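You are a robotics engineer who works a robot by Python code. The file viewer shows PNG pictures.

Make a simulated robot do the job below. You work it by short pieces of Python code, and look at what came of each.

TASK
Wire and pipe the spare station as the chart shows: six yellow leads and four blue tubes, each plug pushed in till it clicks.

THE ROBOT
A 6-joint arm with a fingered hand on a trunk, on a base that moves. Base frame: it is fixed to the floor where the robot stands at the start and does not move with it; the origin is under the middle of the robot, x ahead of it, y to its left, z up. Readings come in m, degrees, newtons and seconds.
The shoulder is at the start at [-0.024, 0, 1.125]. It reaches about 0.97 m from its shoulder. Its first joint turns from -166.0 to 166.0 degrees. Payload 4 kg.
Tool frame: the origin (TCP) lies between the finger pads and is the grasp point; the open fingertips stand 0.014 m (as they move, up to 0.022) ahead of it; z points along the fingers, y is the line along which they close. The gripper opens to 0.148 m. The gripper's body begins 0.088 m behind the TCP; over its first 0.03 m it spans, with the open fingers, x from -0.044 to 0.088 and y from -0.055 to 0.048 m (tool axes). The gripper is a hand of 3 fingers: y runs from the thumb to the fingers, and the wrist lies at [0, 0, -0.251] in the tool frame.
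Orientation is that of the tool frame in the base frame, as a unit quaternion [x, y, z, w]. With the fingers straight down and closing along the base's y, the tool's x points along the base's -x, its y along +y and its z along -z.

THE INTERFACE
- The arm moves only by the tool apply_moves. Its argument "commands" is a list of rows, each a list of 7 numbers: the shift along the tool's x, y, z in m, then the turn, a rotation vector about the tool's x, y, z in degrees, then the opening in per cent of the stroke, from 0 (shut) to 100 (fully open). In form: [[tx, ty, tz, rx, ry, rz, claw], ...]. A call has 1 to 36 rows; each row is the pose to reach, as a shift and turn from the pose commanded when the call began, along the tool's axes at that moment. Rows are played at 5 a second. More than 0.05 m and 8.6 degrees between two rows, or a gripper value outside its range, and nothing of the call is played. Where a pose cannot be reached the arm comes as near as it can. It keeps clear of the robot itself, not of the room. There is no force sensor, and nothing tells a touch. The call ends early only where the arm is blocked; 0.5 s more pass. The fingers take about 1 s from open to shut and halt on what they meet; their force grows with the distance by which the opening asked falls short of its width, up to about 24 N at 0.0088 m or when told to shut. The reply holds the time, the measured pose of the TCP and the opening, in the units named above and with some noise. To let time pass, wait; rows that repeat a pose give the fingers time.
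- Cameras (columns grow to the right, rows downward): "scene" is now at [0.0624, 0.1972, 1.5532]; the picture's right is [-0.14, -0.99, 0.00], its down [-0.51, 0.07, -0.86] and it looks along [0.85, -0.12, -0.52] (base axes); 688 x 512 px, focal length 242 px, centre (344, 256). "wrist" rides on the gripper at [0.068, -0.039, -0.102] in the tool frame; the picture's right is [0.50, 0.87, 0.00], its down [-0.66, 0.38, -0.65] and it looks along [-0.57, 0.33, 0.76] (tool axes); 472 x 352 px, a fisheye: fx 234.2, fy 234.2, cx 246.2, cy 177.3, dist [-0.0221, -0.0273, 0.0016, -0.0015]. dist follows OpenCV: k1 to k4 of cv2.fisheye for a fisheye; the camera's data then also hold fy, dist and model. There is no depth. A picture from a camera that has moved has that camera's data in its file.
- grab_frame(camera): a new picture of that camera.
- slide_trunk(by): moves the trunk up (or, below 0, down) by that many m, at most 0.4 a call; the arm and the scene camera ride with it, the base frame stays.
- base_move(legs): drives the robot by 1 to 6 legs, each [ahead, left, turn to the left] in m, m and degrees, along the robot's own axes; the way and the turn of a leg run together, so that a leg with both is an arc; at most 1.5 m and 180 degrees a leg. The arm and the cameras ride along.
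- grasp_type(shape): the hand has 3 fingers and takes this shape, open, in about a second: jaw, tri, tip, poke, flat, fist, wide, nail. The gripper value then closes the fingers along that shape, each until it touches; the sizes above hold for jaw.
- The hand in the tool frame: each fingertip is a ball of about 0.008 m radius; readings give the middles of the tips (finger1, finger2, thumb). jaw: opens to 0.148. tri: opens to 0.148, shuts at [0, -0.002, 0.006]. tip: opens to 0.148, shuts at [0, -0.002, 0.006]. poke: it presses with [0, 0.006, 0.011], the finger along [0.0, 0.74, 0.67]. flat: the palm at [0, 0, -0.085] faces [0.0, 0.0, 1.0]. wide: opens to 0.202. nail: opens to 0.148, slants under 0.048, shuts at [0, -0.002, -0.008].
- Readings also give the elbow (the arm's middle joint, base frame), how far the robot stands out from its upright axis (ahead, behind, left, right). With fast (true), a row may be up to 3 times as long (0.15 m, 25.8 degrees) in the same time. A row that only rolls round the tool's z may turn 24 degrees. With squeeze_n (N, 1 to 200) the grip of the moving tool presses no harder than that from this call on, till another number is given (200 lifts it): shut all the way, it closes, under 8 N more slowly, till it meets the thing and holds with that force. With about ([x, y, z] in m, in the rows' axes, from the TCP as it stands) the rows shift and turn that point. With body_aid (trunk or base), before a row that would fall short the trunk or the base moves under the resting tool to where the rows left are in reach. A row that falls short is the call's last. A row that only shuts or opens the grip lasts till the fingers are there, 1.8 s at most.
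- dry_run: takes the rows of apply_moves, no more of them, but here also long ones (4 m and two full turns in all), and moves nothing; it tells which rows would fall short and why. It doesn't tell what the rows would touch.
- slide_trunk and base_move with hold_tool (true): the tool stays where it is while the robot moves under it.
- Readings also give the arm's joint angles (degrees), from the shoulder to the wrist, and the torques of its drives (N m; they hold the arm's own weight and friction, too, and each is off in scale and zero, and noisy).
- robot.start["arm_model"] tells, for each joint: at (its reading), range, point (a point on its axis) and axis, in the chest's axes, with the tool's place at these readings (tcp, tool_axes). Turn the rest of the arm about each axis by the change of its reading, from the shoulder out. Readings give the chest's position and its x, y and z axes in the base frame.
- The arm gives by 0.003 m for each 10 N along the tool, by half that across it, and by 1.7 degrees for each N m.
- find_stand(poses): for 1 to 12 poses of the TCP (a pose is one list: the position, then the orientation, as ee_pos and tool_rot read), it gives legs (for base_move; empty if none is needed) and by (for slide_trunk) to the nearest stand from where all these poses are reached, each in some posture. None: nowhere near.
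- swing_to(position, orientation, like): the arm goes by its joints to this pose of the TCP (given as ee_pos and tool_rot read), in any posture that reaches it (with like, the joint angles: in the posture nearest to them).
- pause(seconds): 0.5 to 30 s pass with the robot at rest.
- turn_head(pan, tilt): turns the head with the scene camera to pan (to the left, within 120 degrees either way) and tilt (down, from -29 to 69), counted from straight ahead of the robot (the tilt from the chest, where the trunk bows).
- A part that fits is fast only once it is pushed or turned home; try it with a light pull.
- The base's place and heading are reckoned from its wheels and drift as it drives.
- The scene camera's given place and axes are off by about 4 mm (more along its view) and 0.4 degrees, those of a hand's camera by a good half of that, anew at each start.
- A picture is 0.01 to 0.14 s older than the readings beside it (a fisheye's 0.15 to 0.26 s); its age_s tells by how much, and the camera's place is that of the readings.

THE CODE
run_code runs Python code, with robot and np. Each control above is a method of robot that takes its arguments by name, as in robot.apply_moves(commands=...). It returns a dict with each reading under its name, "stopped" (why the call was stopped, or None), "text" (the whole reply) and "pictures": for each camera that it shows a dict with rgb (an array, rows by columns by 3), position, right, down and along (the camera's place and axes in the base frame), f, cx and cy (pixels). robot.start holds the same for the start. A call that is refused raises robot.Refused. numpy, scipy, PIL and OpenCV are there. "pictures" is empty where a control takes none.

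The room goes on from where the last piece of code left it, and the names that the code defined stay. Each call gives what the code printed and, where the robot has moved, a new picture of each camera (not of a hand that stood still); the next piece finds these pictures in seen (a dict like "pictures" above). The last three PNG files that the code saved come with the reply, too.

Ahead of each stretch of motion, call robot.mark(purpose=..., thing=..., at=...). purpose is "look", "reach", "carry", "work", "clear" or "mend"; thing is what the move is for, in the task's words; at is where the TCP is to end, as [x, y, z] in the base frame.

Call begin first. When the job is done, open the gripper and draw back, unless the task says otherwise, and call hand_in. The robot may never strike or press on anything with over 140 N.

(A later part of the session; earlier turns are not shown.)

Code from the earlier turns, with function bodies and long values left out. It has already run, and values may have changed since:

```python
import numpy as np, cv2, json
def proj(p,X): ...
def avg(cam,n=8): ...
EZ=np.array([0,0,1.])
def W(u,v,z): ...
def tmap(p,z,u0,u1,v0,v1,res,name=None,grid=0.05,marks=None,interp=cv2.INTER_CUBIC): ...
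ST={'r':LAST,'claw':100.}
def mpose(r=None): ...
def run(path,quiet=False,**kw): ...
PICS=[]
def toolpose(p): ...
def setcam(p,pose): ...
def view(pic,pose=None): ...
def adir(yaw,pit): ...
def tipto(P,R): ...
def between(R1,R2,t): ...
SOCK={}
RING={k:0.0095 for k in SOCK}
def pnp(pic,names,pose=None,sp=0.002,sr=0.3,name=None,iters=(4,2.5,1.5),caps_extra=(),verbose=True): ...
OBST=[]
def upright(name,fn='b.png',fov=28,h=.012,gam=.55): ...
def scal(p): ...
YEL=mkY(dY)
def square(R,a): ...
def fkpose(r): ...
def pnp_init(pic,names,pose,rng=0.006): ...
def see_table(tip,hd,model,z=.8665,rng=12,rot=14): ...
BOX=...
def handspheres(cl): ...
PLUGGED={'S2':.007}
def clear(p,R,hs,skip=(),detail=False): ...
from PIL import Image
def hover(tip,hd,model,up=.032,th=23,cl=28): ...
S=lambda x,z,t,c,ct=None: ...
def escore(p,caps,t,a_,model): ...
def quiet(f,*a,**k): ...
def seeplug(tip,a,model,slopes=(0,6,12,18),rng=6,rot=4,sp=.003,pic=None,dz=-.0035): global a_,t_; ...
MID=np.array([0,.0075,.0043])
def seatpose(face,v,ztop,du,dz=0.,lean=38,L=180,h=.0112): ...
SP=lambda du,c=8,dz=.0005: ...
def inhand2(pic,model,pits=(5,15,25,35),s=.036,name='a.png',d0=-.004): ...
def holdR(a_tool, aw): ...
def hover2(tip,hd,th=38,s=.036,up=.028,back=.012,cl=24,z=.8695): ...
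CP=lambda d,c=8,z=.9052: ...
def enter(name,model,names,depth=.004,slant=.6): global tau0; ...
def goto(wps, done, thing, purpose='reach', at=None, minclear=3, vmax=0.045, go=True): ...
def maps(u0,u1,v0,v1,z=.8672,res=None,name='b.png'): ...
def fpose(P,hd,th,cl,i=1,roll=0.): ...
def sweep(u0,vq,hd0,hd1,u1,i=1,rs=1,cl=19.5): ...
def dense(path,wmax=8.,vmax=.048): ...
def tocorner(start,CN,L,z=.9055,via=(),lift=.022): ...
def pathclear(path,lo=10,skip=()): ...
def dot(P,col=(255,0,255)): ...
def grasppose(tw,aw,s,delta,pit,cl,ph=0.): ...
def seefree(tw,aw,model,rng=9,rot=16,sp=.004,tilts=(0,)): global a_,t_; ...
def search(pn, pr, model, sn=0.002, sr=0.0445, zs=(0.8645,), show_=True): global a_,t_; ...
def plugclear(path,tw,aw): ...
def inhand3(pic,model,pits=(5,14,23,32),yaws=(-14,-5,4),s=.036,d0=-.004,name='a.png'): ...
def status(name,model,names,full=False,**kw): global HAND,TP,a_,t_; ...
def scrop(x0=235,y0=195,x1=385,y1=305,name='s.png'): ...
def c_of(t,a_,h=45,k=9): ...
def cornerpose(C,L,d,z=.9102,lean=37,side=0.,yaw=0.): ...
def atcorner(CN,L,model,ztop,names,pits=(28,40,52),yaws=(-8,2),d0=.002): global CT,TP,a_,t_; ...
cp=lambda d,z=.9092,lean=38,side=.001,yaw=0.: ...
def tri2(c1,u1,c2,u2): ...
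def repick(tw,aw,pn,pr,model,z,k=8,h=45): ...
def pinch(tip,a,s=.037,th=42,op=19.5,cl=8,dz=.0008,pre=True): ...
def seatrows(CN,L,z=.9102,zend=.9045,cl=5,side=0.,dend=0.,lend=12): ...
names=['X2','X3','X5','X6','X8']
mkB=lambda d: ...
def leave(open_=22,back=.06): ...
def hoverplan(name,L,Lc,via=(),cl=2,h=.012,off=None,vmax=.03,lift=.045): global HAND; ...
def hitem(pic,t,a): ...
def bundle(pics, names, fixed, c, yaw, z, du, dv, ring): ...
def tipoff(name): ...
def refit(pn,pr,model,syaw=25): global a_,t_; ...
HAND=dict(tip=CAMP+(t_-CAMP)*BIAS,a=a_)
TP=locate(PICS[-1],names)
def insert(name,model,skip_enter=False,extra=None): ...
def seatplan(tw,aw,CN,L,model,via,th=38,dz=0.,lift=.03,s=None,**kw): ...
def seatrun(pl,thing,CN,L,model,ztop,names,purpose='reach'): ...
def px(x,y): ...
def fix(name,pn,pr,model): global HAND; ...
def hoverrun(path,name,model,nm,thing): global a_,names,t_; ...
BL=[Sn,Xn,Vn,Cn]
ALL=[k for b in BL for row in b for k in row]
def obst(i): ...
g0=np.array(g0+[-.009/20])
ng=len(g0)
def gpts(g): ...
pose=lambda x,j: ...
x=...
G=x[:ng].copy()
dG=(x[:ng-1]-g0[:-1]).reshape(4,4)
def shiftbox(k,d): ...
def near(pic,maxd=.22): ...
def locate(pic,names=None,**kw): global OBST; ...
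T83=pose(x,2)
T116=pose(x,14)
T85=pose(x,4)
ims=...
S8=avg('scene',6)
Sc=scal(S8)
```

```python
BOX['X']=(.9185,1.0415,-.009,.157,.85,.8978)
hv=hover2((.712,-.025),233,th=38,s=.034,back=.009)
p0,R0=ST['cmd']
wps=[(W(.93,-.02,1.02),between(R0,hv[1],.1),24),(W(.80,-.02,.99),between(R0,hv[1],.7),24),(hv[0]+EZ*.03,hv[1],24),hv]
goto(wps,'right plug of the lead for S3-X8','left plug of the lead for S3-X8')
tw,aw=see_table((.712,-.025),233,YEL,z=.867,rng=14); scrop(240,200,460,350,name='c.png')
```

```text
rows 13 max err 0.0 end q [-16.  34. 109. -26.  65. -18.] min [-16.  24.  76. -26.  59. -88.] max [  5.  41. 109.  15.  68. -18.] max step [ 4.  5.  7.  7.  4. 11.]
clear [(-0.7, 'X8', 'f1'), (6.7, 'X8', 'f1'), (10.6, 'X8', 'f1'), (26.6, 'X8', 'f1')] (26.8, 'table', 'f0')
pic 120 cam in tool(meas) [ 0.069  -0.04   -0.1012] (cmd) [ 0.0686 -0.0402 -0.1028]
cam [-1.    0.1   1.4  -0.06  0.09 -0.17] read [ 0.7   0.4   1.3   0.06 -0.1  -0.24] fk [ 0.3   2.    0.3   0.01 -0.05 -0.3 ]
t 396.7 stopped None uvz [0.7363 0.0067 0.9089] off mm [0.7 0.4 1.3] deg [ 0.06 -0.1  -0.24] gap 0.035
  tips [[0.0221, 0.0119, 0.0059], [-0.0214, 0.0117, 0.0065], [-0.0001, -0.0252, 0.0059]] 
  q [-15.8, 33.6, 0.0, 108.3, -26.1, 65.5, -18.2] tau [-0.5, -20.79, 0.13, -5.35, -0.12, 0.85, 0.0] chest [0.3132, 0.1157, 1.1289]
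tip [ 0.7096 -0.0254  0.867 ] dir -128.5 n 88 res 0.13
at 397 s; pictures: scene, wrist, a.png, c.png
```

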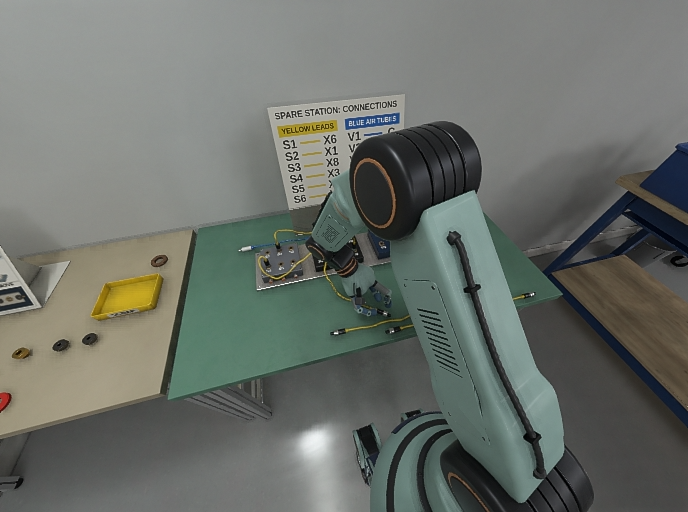

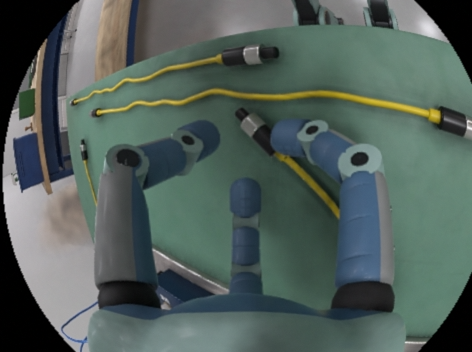

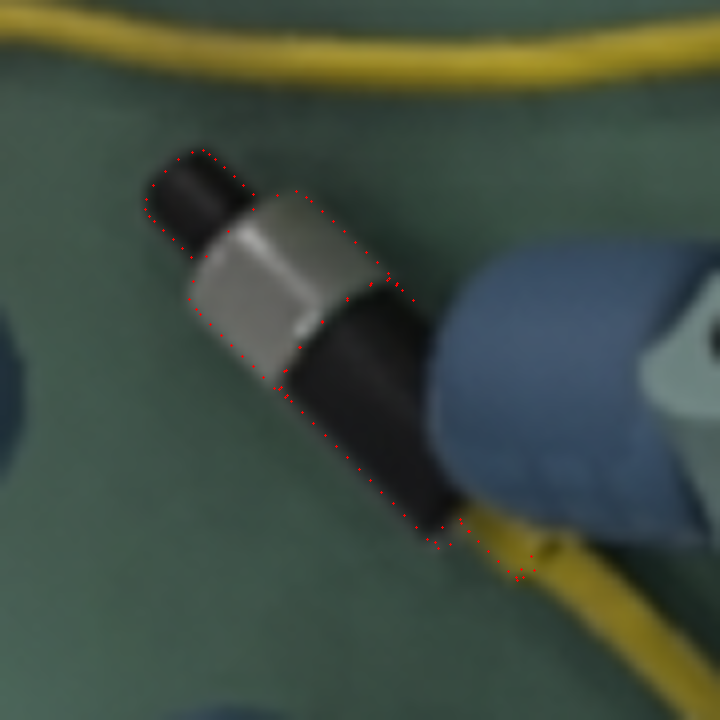

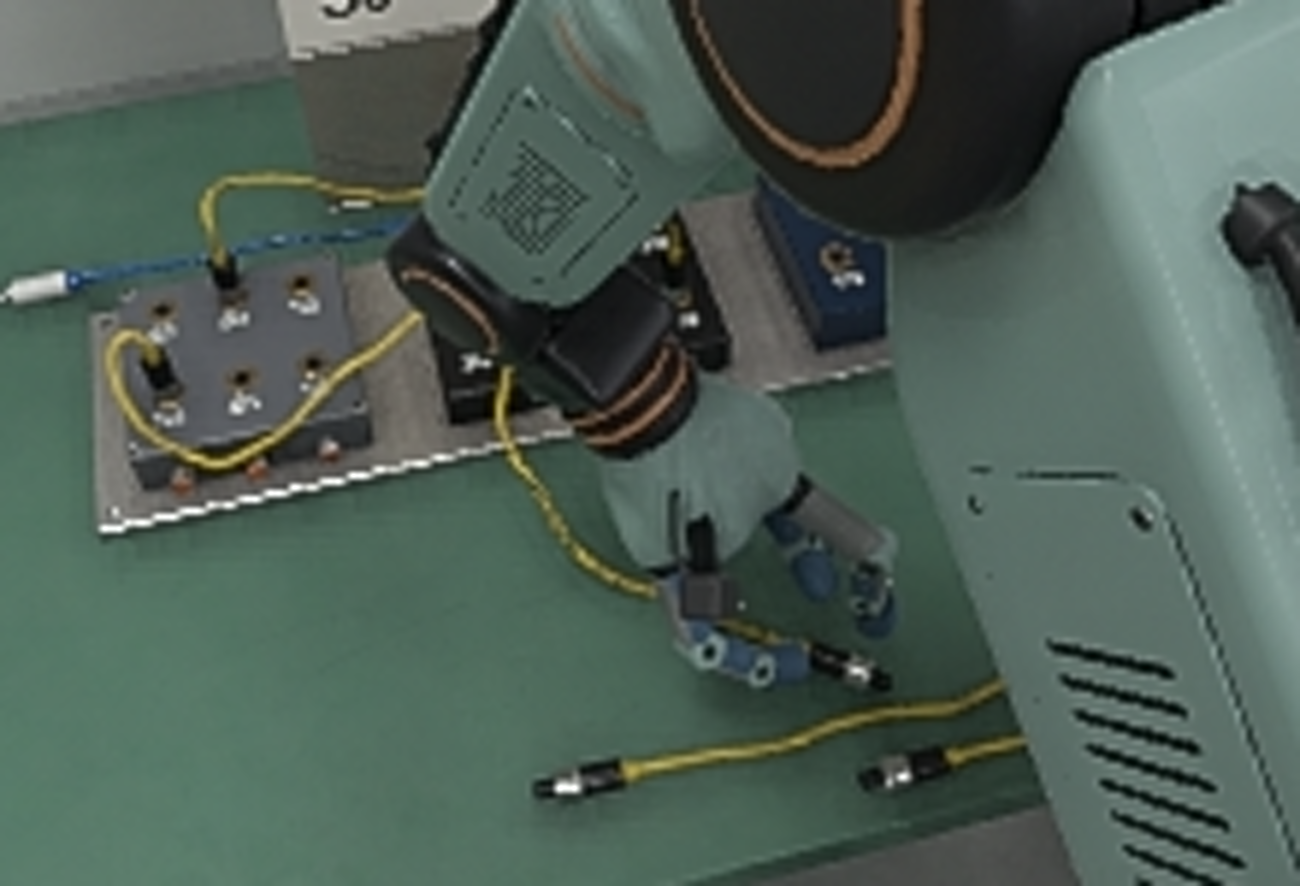

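```python
CXL=(.919,.1552)
pl=seatplan(tw,aw,CXL,135,YEL,[(.735,.07,.94,.3),(.77,.17,.955,.62),(.84,.205,.945,.85)],th=38,dz=-.003,s=.034)
print(pathclear(pl[1])[-8:])
```

```text
rows 33 max err 0.0 end q [-21.  36.  93. -21.  41.  82.] min [-39.  20.  93. -69.  39. -17.] max [-14.  39. 118. -21.  64. 134.] max step [ 3.  4.  3.  8.  3. 12.]
down [(14.6, 'table', 'f0'), (5.1, 'table', 'f0'), (1.6, 'table', 'f0'), (-1.0, 'table', 'f0'), (0.2, 'table', 'f0')]
carry (13.6, 'S', 'f0')
slip [(7.3, 'X', 'f0'), (5.5, 'X', 'f0'), (3.3, 'X', 'f0'), (1.7, 'X', 'f0'), (1.4, 'X', 'f0'), (1.0, 'X', 'f0'), (0.7, 'X', 'f0'), (0.3, 'X', 'f0')]
[(68.6, 'table', 'f2'), (64.2, 'table', 'f2'), (38.8, 'S', 'f0'), (17.7, 'S', 'f0'), (13.8, 'S', 'f0'), (11.7, 'plate', 'f2'), (10.4, 'plate', 'f2'), (8.7, 'X', 'f0')]
at 397 s; pictures: none, as the robot has not moved
```

```python
seatrun(pl,'left plug of the lead for S3-X8',CXL,135,YEL,.897,None); scrop(240,190,420,320,name='c.png')
```

```text
pic 121 cam in tool(meas) [ 0.0692 -0.0376 -0.1016] (cmd) [ 0.07   -0.04   -0.1034]
cam [ 0.8   2.2   1.5  -0.05  0.07  0.11] read [-1.3   2.7   1.2   0.11  0.06  0.11] fk [-0.    3.4   0.3  -0.03 -0.03  0.15]
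397.9 [[0.0184, 0.0094, 0.005], [-0.0181, 0.0104, 0.0051], [0.0001, -0.0202, 0.0064]] [-0.62, -19.15, -0.21, -4.62, -0.11, 0.53, 0.11]
403.4 [[0.0134, 0.0055, 0.0037], [-0.0135, 0.0061, 0.0041], [-0.0001, -0.0134, 0.0047]] [0.89, -22.36, 0.0, -7.91, -0.54, 0.94, 0.09]
405.4 [[0.0117, 0.0059, 0.0054], [-0.013, 0.0083, 0.0052], [0.0, -0.0163, 0.0064]] [-0.22, -22.59, -0.01, -8.92, -0.26, -0.15, 0.08]
t 405.9 stopped None uvz [0.9119 0.1637 0.9053] off mm [-1.3  2.7  1.2] deg [0.11 0.06 0.11] gap 0.0181
  tips [[0.0117, 0.0059, 0.0054], [-0.013, 0.0083, 0.0052], [0.0, -0.0163, 0.0064]] 
  q [-21.8, 36.0, 0.0, 93.1, -21.4, 40.9, 82.1] tau [-1.13, -22.52, -0.18, -8.67, -0.21, -0.17, 0.11] chest [0.3131, 0.1157, 1.1289]
[5.53, 5.52, 5.32, 4.79, 4.61]
in hand: tip [-11.7  -7.3  31.7] yaw,pitch [-17.6  11.7] pinch s 30.8 side -1.0 delta -8.6 n 83 res 0.26
pnp: true-cmd mm [1.19 3.38 1.39] deg [ 0.03 -0.   -0.07] dr 0.20 {'S3': (36, 0.13), 'S6': (36, 0.15)}
tip [0.9055 0.1551 0.8713] dir [-0.21 -0.22 -0.95] apex at s 27.4, axis out 9.7 side 1.3 nut side 6.6 out 9.6
at 406 s; pictures: scene, wrist, a.png, b.png, c.png
```

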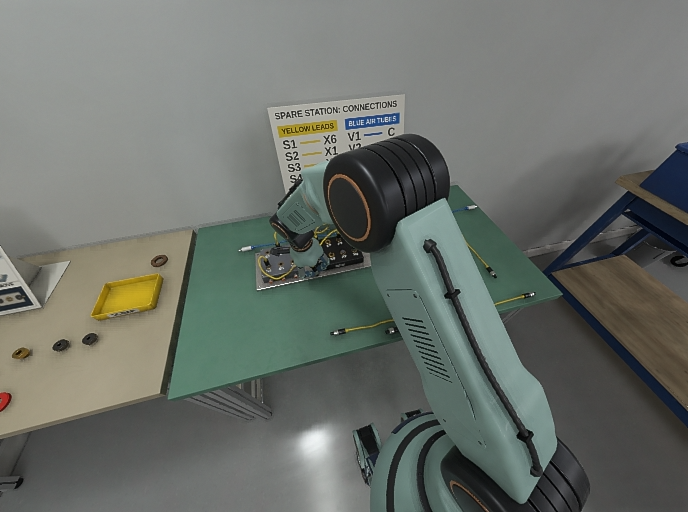

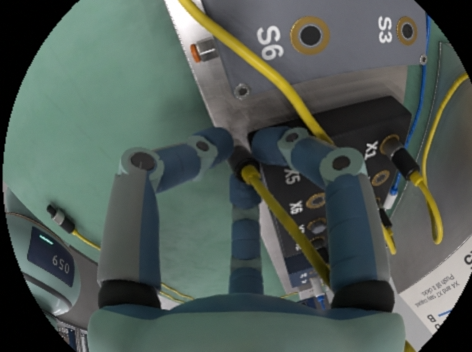

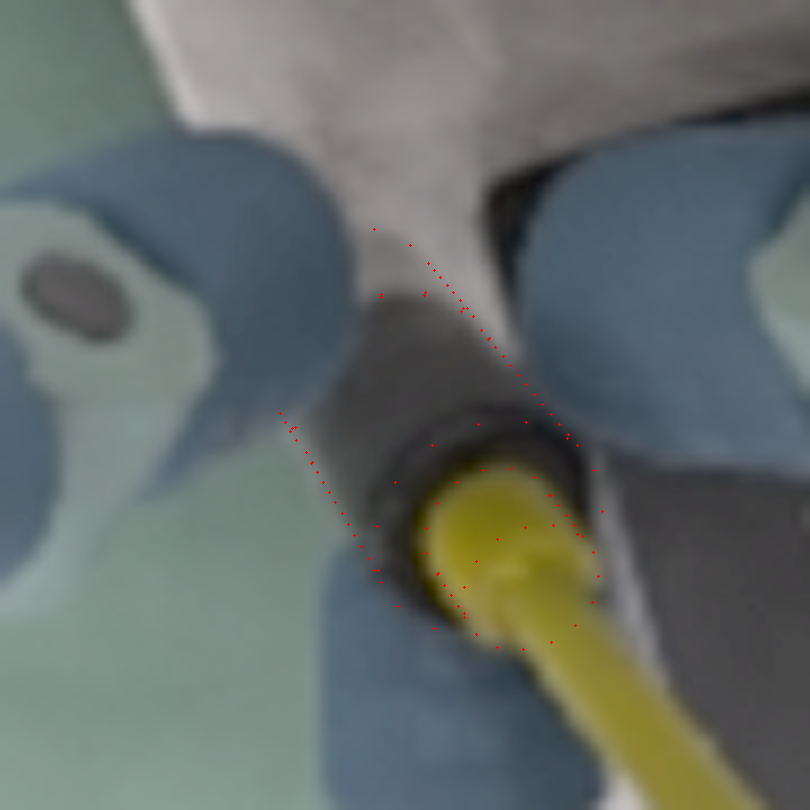

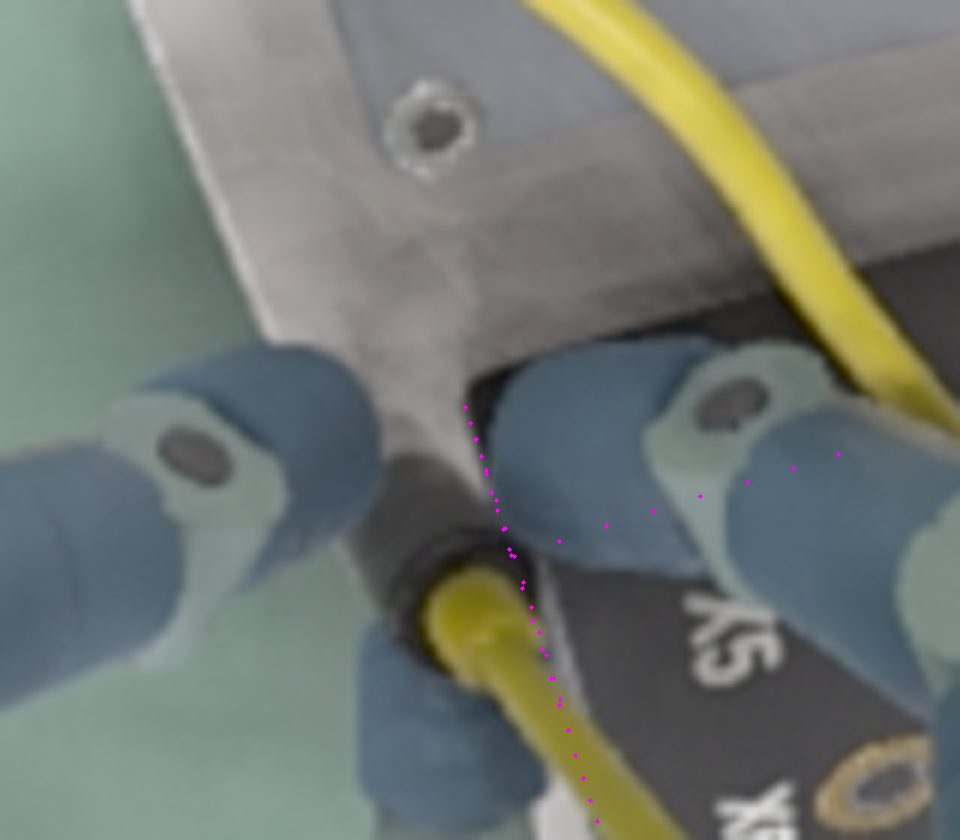

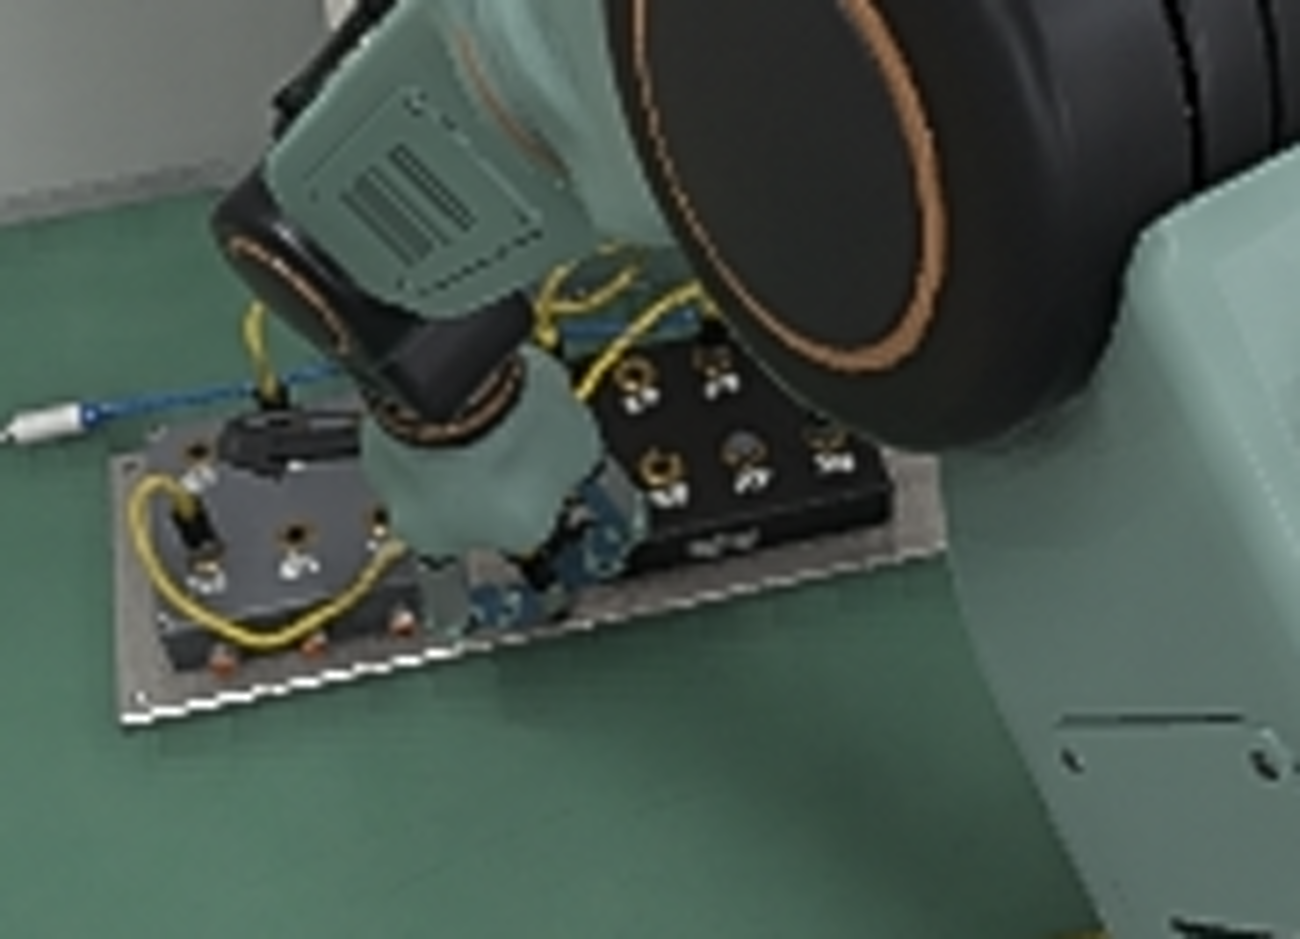

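```python
p0,R0=ST['cmd']
st=[(p0+W(-.0045,0,-.0003),R0,5),(p0+W(-.009,-.001,-.0005),R0,5)]; print(pathclear(st))
run(st,quiet=True,squeeze_n=2)
a_=adir(np.radians(-7),np.radians(7)); t_=MID+a_*.032
path=hoverplan('S3',130,135,via=[(.915,.175,.995,.2),(.985,.21,.995,.9)],off=W(.0015,.002,.001))
hoverrun(path,'S3',YEL,None,'left plug of the lead for S3-X8'); scrop(240,170,420,300,name='c.png')
```

```text
[(0.0, 'X', 'f0'), (-0.9, 'X', 'f0')]
rows 12 max err 0.0 end q [-20.  49.  58.  -5.  59.  71.] min [-22.  29.  58. -22.  40.  71.] max [-20.  49.  96.  -5.  61.  83.] max step [1. 5. 8. 4. 4. 2.]
clear (15.5, 'S2', 'f2') hover (15.5, 'S2', 'f2') seated [(9.4, 'S', 'f2'), (9.8, 'S2', 'f2'), (36.5, 'X1', 'f1'), (37.7, 'S4', 'f2')]
nose [[0.904, 0.156, 0.883], [0.908, 0.164, 0.933], [0.945, 0.187, 0.96], [0.995, 0.213, 0.951], [1.019, 0.222, 0.921]]
pic 122 cam in tool(meas) [ 0.067  -0.0405 -0.1024] (cmd) [ 0.0678 -0.0417 -0.1027]
cam [-1.2   1.5   0.8  -0.12 -0.17  0.26] read [ 0.4   1.1   0.5  -0.16 -0.17  0.22] fk [ 0.3   2.3   0.6  -0.2  -0.17  0.34]
t 409.9 stopped None uvz [1.0198 0.223  0.9492] off mm [0.4 1.1 0.5] deg [-0.16 -0.17  0.22] gap 0.0153
  tips [[0.0103, 0.0045, 0.004], [-0.0109, 0.0085, 0.0043], [-0.0004, -0.0131, 0.0054]] 
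  q [-20.1, 48.9, 0.0, 57.7, -5.3, 59.6, 71.5] tau [-1.68, -27.65, 0.23, -9.68, 0.02, -0.21, 0.03] chest [0.3132, 0.1157, 1.1289]
pnp: true-cmd mm [2.47 1.88 1.43] deg [-0.25 -0.37  0.21] dr 0.10 {'S1': (36, 0.17), 'S2': (19, 0.17), 'S3': (26, 0.17), 'S4': (20, 0.09), 'S5': (36, 0.09), 'S6': (4, 0.25)}
[5.43, 5.21, 4.98, 4.82, 4.78]
in hand: tip [-7.1 -3.8 31.6] yaw,pitch [-10.4   6.6] pinch s 29.2 side -0.2 delta -7.1 n 63 res 0.16
tip-socket mm [-3.64 -2.72 13.6 ] dir [-0.086 -0.025 -0.996]
at 410 s; pictures: scene, wrist, a.png, b.png, c.png
```

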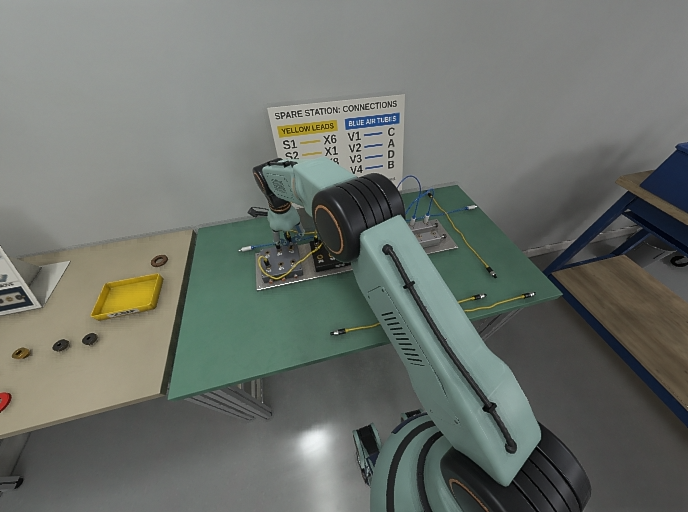

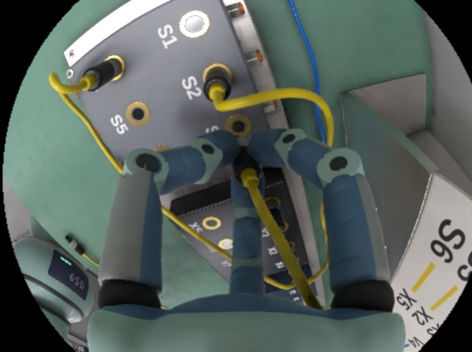

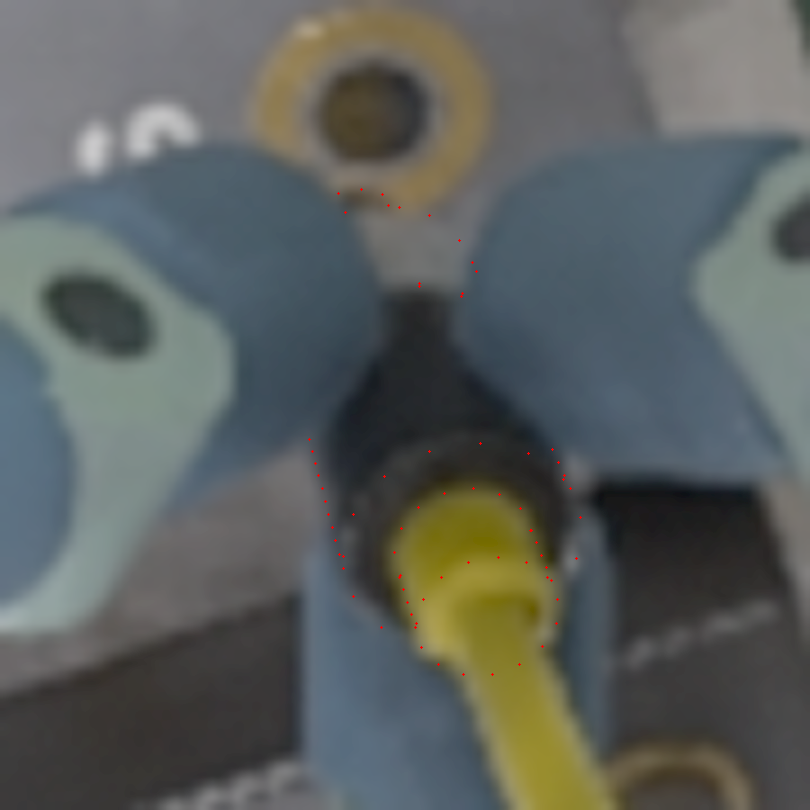

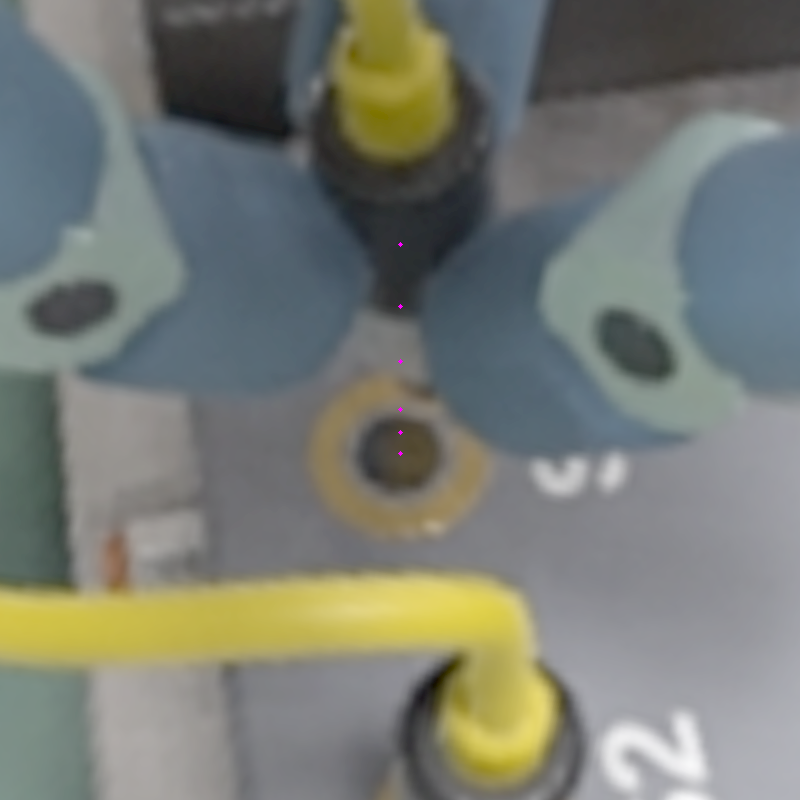

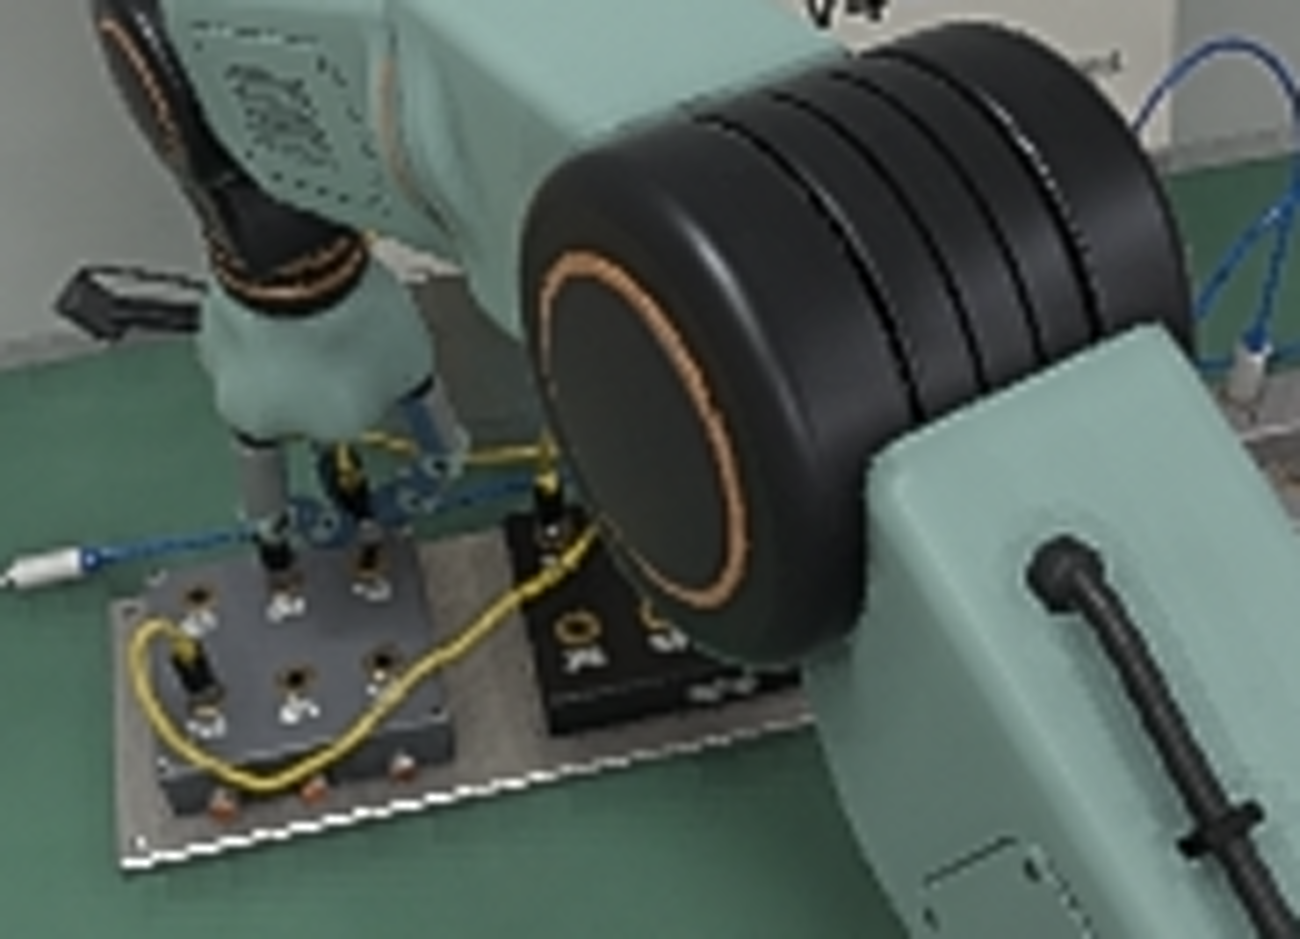

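```python
Rw=square(TP[1],HAND['a']); print(clear(tipto(SOCK['S3']-EZ*.012,Rw),Rw,handspheres(8),detail=True))
insert('S3',YEL)
```

```text
[(8.0, 'S', 'f2'), (8.1, 'S2', 'f2'), (36.4, 'S4', 'f2'), (37.5, 'X1', 'f1')]
pic 123 cam in tool(meas) [ 0.0682 -0.0401 -0.1007] (cmd) [ 0.0698 -0.04   -0.1037]
cam [0.6  2.   2.   0.13 0.05 0.17] read [0.6  1.   3.2  0.07 0.15 0.12] fk [0.6  1.8  1.8  0.08 0.12 0.18]
t 411.9 stopped None uvz [1.0206 0.2248 0.9346] off mm [0.6 1.  3.2] deg [0.07 0.15 0.12] gap 0.0154
  tips [[0.0103, 0.0045, 0.004], [-0.0109, 0.0085, 0.0043], [-0.0004, -0.0131, 0.0054]] 
  q [-20.1, 46.6, 0.0, 65.8, -6.0, 48.9, 72.7] tau [-1.25, -23.99, 0.03, -7.97, 0.04, 0.02, 0.06] chest [0.313, 0.1155, 1.1289]
pnp: true-cmd mm [5.15 3.44 8.63] deg [0.24 0.1  0.12] dr 0.40 {'S1': (12, 0.39), 'S2': (9, 0.5), 'S3': (1, 0.88), 'S4': (14, 0.51), 'S5': (36, 0.13), 'X1': (5, 0.51)}
in hand: tip [-6.5 -3.2 30.6] yaw,pitch [-10.2   4.9] pinch s 27.9 side 0.1 delta -7.4 n 57 res 0.15
tip-socket mm [3.06 1.73 4.38] dir [ 0.013 -0.01  -1.   ]
F 5.6
==> not centred
at 412 s; pictures: scene, wrist, a.png, b.png
```

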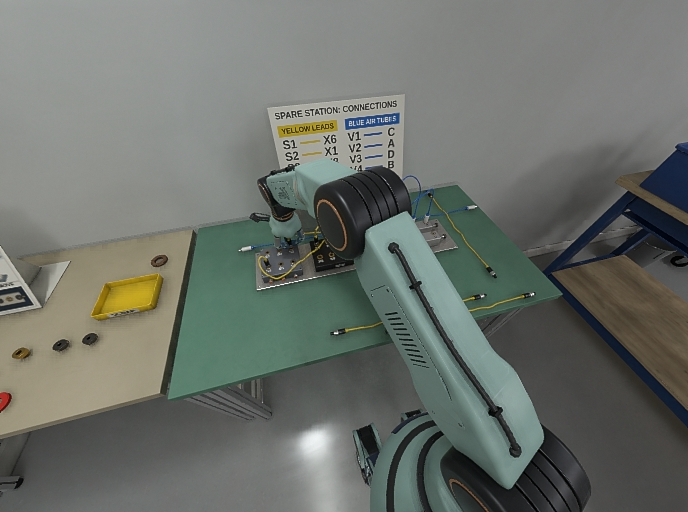

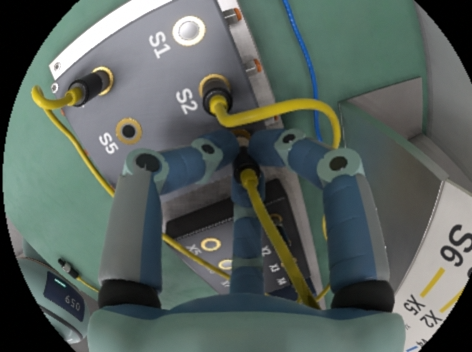

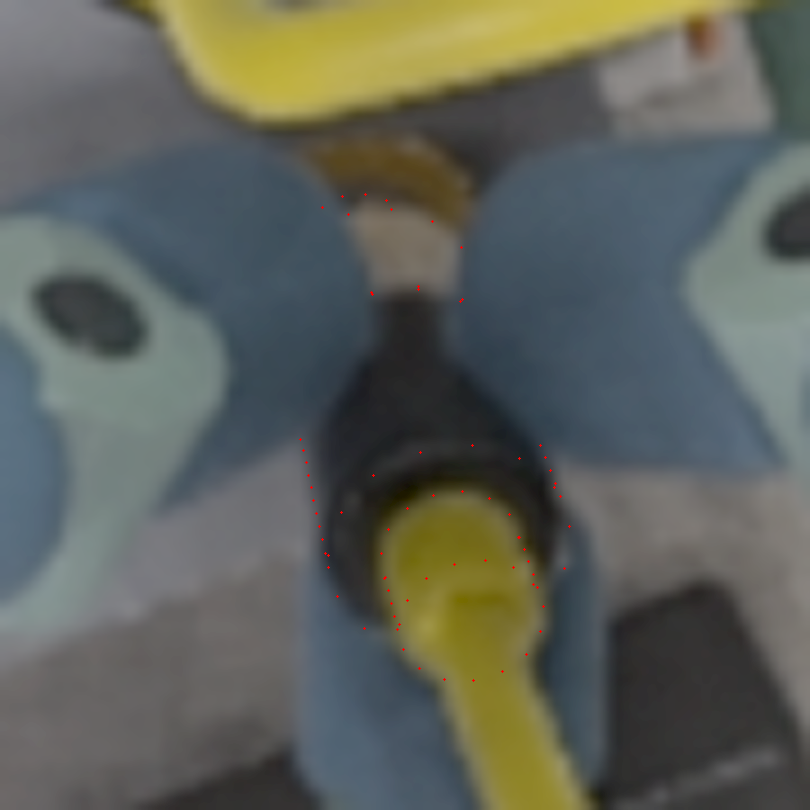

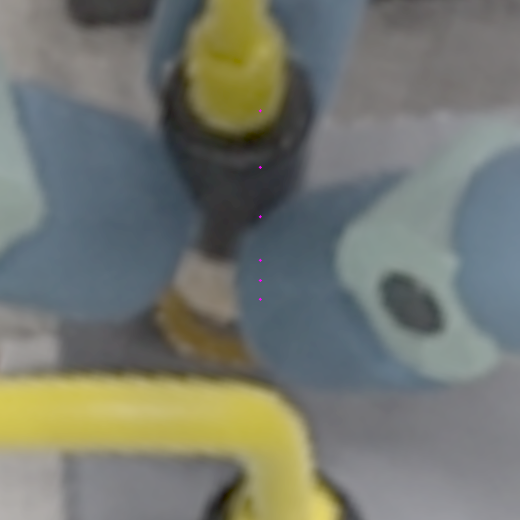

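```python
def rdpose(pic): return (toolpose(pic['W'])[0]+fkpose(pic['r'])[0]+mpose(pic['r'])[0])/3, between(toolpose(pic['W'])[1],fkpose(pic['r'])[1],.5)
def locate(pic,names=None,**kw):
    global OBST
    OBST=[(SOCK[k]+EZ*.004,SOCK[k]+EZ*.036,.0078) for k in PLUGGED]+[(SOCK[k]+EZ*.002,SOCK[k]+EZ*.005,.0075) for k in('X4','X7')]
    nm=near(pic); free=[k for k in nm if k not in PLUGGED]; p1,R=rdpose(pic); i=next(j for j,q in enumerate(PICS) if q is pic); pv=PICS[i-1]
    if 'TP' in pv and np.linalg.norm(pv['cmd'][0]-pic['cmd'][0])<.035:
        p0,R0=rdpose(pv); init=(p1+pv['TP'][0]-p0,between(R,pv['TP'][1]@R0.T@R,.5))
    else: init=pnp_init(pic,free if len(free)>1 else nm,(p1-EZ*.003,R),rng=.005)
    pic['TP']=pnp(pic,nm,pose=init,sp=0.003,sr=.2,iters=(2.5,1.5,1.2),**kw); return pic['TP']
locate(PICS[122]); status('S3',YEL,None); upright('S3',fov=22,h=.010,gam=.45);
```

```text
pnp: true-cmd mm [2.47 1.87 1.42] deg [-0.24 -0.37  0.21] dr 0.10 {'S1': (36, 0.17), 'S2': (19, 0.18), 'S3': (26, 0.17), 'S4': (20, 0.09), 'S5': (36, 0.08), 'S6': (4, 0.25)}
pnp: true-cmd mm [2.15 2.09 3.05] deg [ 0.19 -0.12  0.1 ] dr 0.03 {'S1': (36, 0.07), 'S2': (19, 0.17), 'S3': (3, 0.95), 'S4': (20, 0.08), 'S5': (36, 0.09), 'X1': (9, 0.07)}
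in hand: tip [-6.5 -3.2 30.5] yaw,pitch [-10.2   4.9] pinch s 27.7 side 0.2 delta -7.4 n 58 res 0.18
tip-socket mm [ 0.19  0.35 -1.06] dir [ 0.017 -0.013 -1.   ]
at 412 s; pictures: a.png, b.png
```

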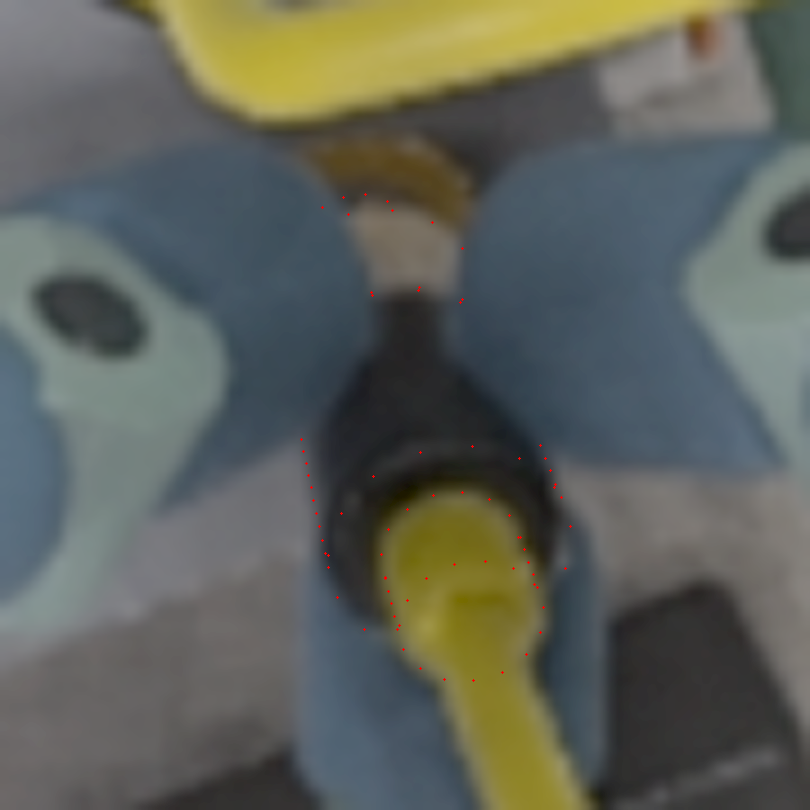

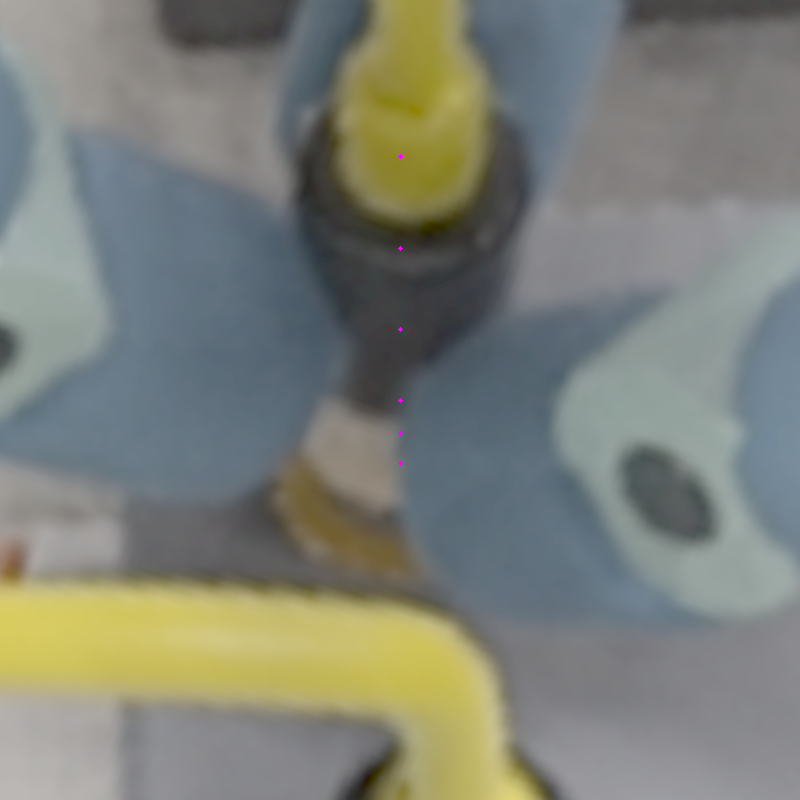

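```python
insert('S3',YEL,skip_enter=True)
```

```text
pic 124 cam in tool(meas) [ 0.0666 -0.0384 -0.1013] (cmd) [ 0.0698 -0.0389 -0.1115]
cam [ 0.5   1.    9.5   0.21 -0.24  0.26] read [ 0.7   2.5  10.2   0.22 -0.18  0.29] fk [ 1.7   1.5  11.2   0.23 -0.21  0.14]
t 413.6 stopped None uvz [1.0207 0.2263 0.9248] off mm [ 0.7  2.5 10.2] deg [ 0.22 -0.18  0.29] gap 0.0167
  tips [[0.0099, 0.005, 0.0035], [-0.0096, 0.0078, 0.0044], [0.0006, -0.0118, 0.0044]] 
  q [-20.1, 47.3, 0.0, 66.1, -6.1, 47.6, 72.9] tau [-1.18, -14.54, -0.19, -1.65, 0.14, 0.91, 0.06] chest [0.3133, 0.1144, 1.1301]
pnp: true-cmd mm [ 2.1   2.23 10.41] deg [ 0.44 -0.44  0.1 ] dr 0.02 {'S1': (36, 0.08), 'S2': (19, 0.2), 'S3': (1, 0.16), 'S4': (20, 0.07), 'S5': (33, 0.2), 'X1': (10, 0.16), 'X5': (36, 0.2)}
in hand: tip [-6.  -1.9 29.1] yaw,pitch [-10.    3.7] pinch s 26.3 side -0.6 delta -6.7 n 53 res 0.19
tip-socket mm [ 1.16 -0.1  -8.94] dir [ 0.038 -0.022 -0.999]
F 20.0
pic 125 cam in tool(meas) [ 0.0678 -0.0401 -0.1018] (cmd) [ 0.0692 -0.0403 -0.0991]
cam [ 0.5   1.9  -2.6   0.09  0.27  0.11] read [ 1.3   0.9  -2.3  -0.11  0.35  0.36] fk [ 0.    1.4  -3.8  -0.03  0.34  0.28]
t 415.1 stopped None uvz [1.0213 0.2247 0.9273] off mm [ 1.3  0.9 -2.3] deg [-0.11  0.35  0.36] gap 0.0155
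  tips [[0.0085, 0.0038, 0.0038], [-0.011, 0.0072, 0.0042], [-0.0001, -0.0138, 0.0052]] 
  q [-20.2, 47.1, 0.0, 65.9, -6.1, 48.5, 72.8] tau [-2.8, -35.19, 0.14, -15.35, 0.12, -1.24, 0.1] chest [0.314, 0.1144, 1.1285]
pnp: true-cmd mm [ 2.58  2.16 -2.1 ] deg [0.2  0.08 0.13] dr 0.05 {'S1': (36, 0.09), 'S2': (18, 0.18), 'S3': (2, 0.5), 'S4': (20, 0.07), 'S5': (36, 0.18), 'X1': (12, 0.09)}
F -11.5
==> pulled: hand rose 2.5 mm
at 415 s; pictures: scene, wrist, a.png, b.png
```

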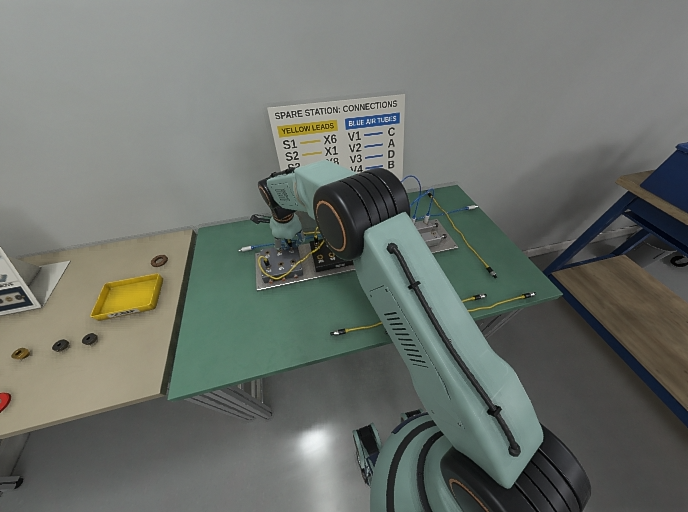

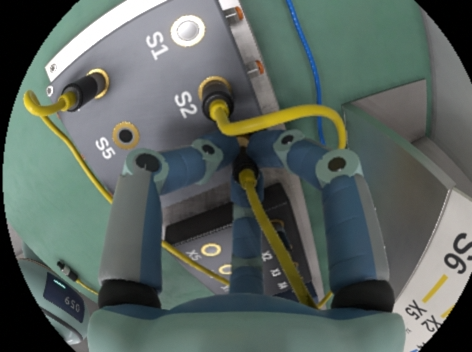

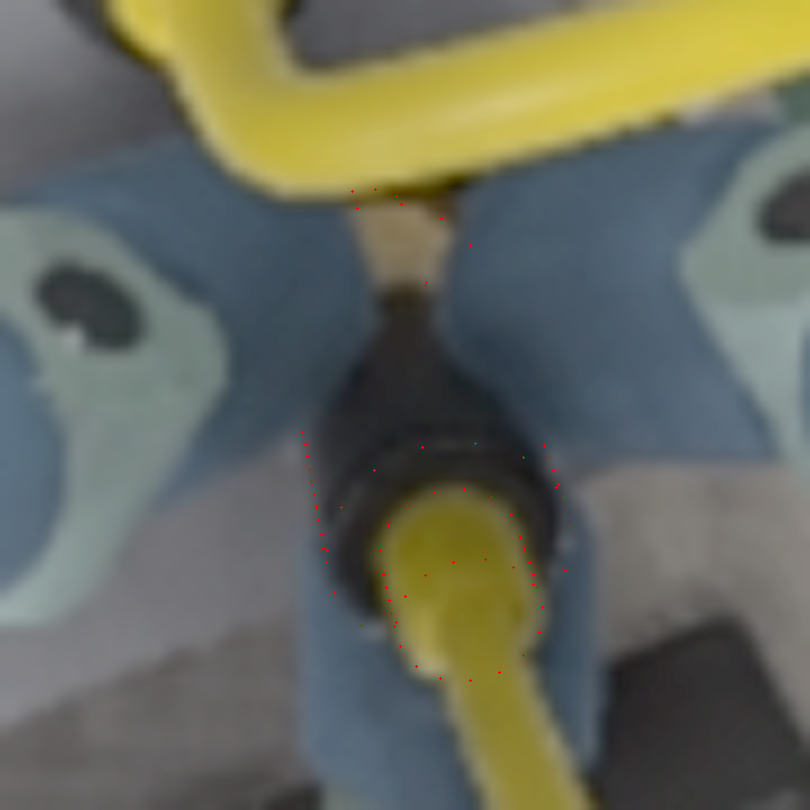

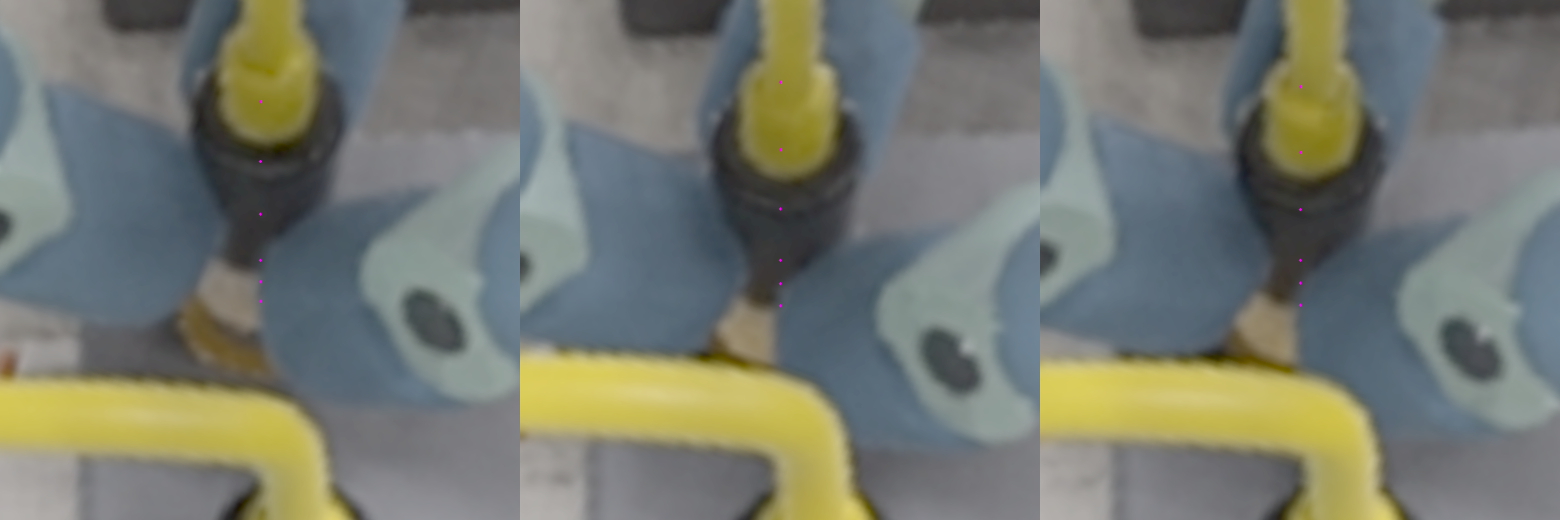

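```python
hv=hover2((.697,-.341),270,th=38,s=.0365)
p0,R0=ST['cmd']
wps=[(W(.985,.235,1.03),R0,24),(W(.86,.19,1.06),between(R0,hv[1],.15),24),(W(.74,-.10,1.02),between(R0,hv[1],.7),24),(hv[0]+EZ*.03,hv[1],24),hv]
goto(wps,'lead S3-X8','right plug of the lead for S5-X2')
tw,aw=see_table((.697,-.341),270,YEL,z=.867,rng=14); scrop(240,170,420,300,name='c.png')
```

```text
rows 26 max err 0.0 end q [ 23.  24. 132. -89.  32. -28.] min [-23.  10.  66. -89.  32. -40.] max [ 23.  47. 132.  -5.  63.  74.] max step [ 5.  6.  8. 12.  5.  9.]
clear [(1.3, 'S3', 'f0'), (8.5, 'S3', 'f0'), (10.2, 'S3', 'f0'), (26.6, 'S3', 'f0')] (26.8, 'table', 'f0')
pic 126 cam in tool(meas) [ 0.0664 -0.0379 -0.1024] (cmd) [ 0.0662 -0.0381 -0.1031]
cam [1.7  2.1  0.2  0.26 0.01 0.01] read [ 0.2   0.6   0.6   0.2  -0.06 -0.  ] fk [ 0.4   0.5  -0.1   0.25  0.    0.05]
t 422.0 stopped None uvz [ 0.6972 -0.2957  0.9082] off mm [0.2 0.6 0.6] deg [ 0.2  -0.06 -0.  ] gap 0.0353
  tips [[0.0227, 0.013, 0.006], [-0.0223, 0.0119, 0.0065], [-0.0001, -0.0255, 0.006]] 
  q [22.9, 24.2, 0.0, 132.0, -89.1, 31.5, -28.2] tau [1.22, -17.22, 0.08, -4.5, -0.11, 0.82, 0.01] chest [0.3135, 0.1143, 1.129]
tip [ 0.6968 -0.3384  0.867 ] dir -89.9 n 83 res 0.22
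at 422 s; pictures: scene, wrist, a.png, c.png
```

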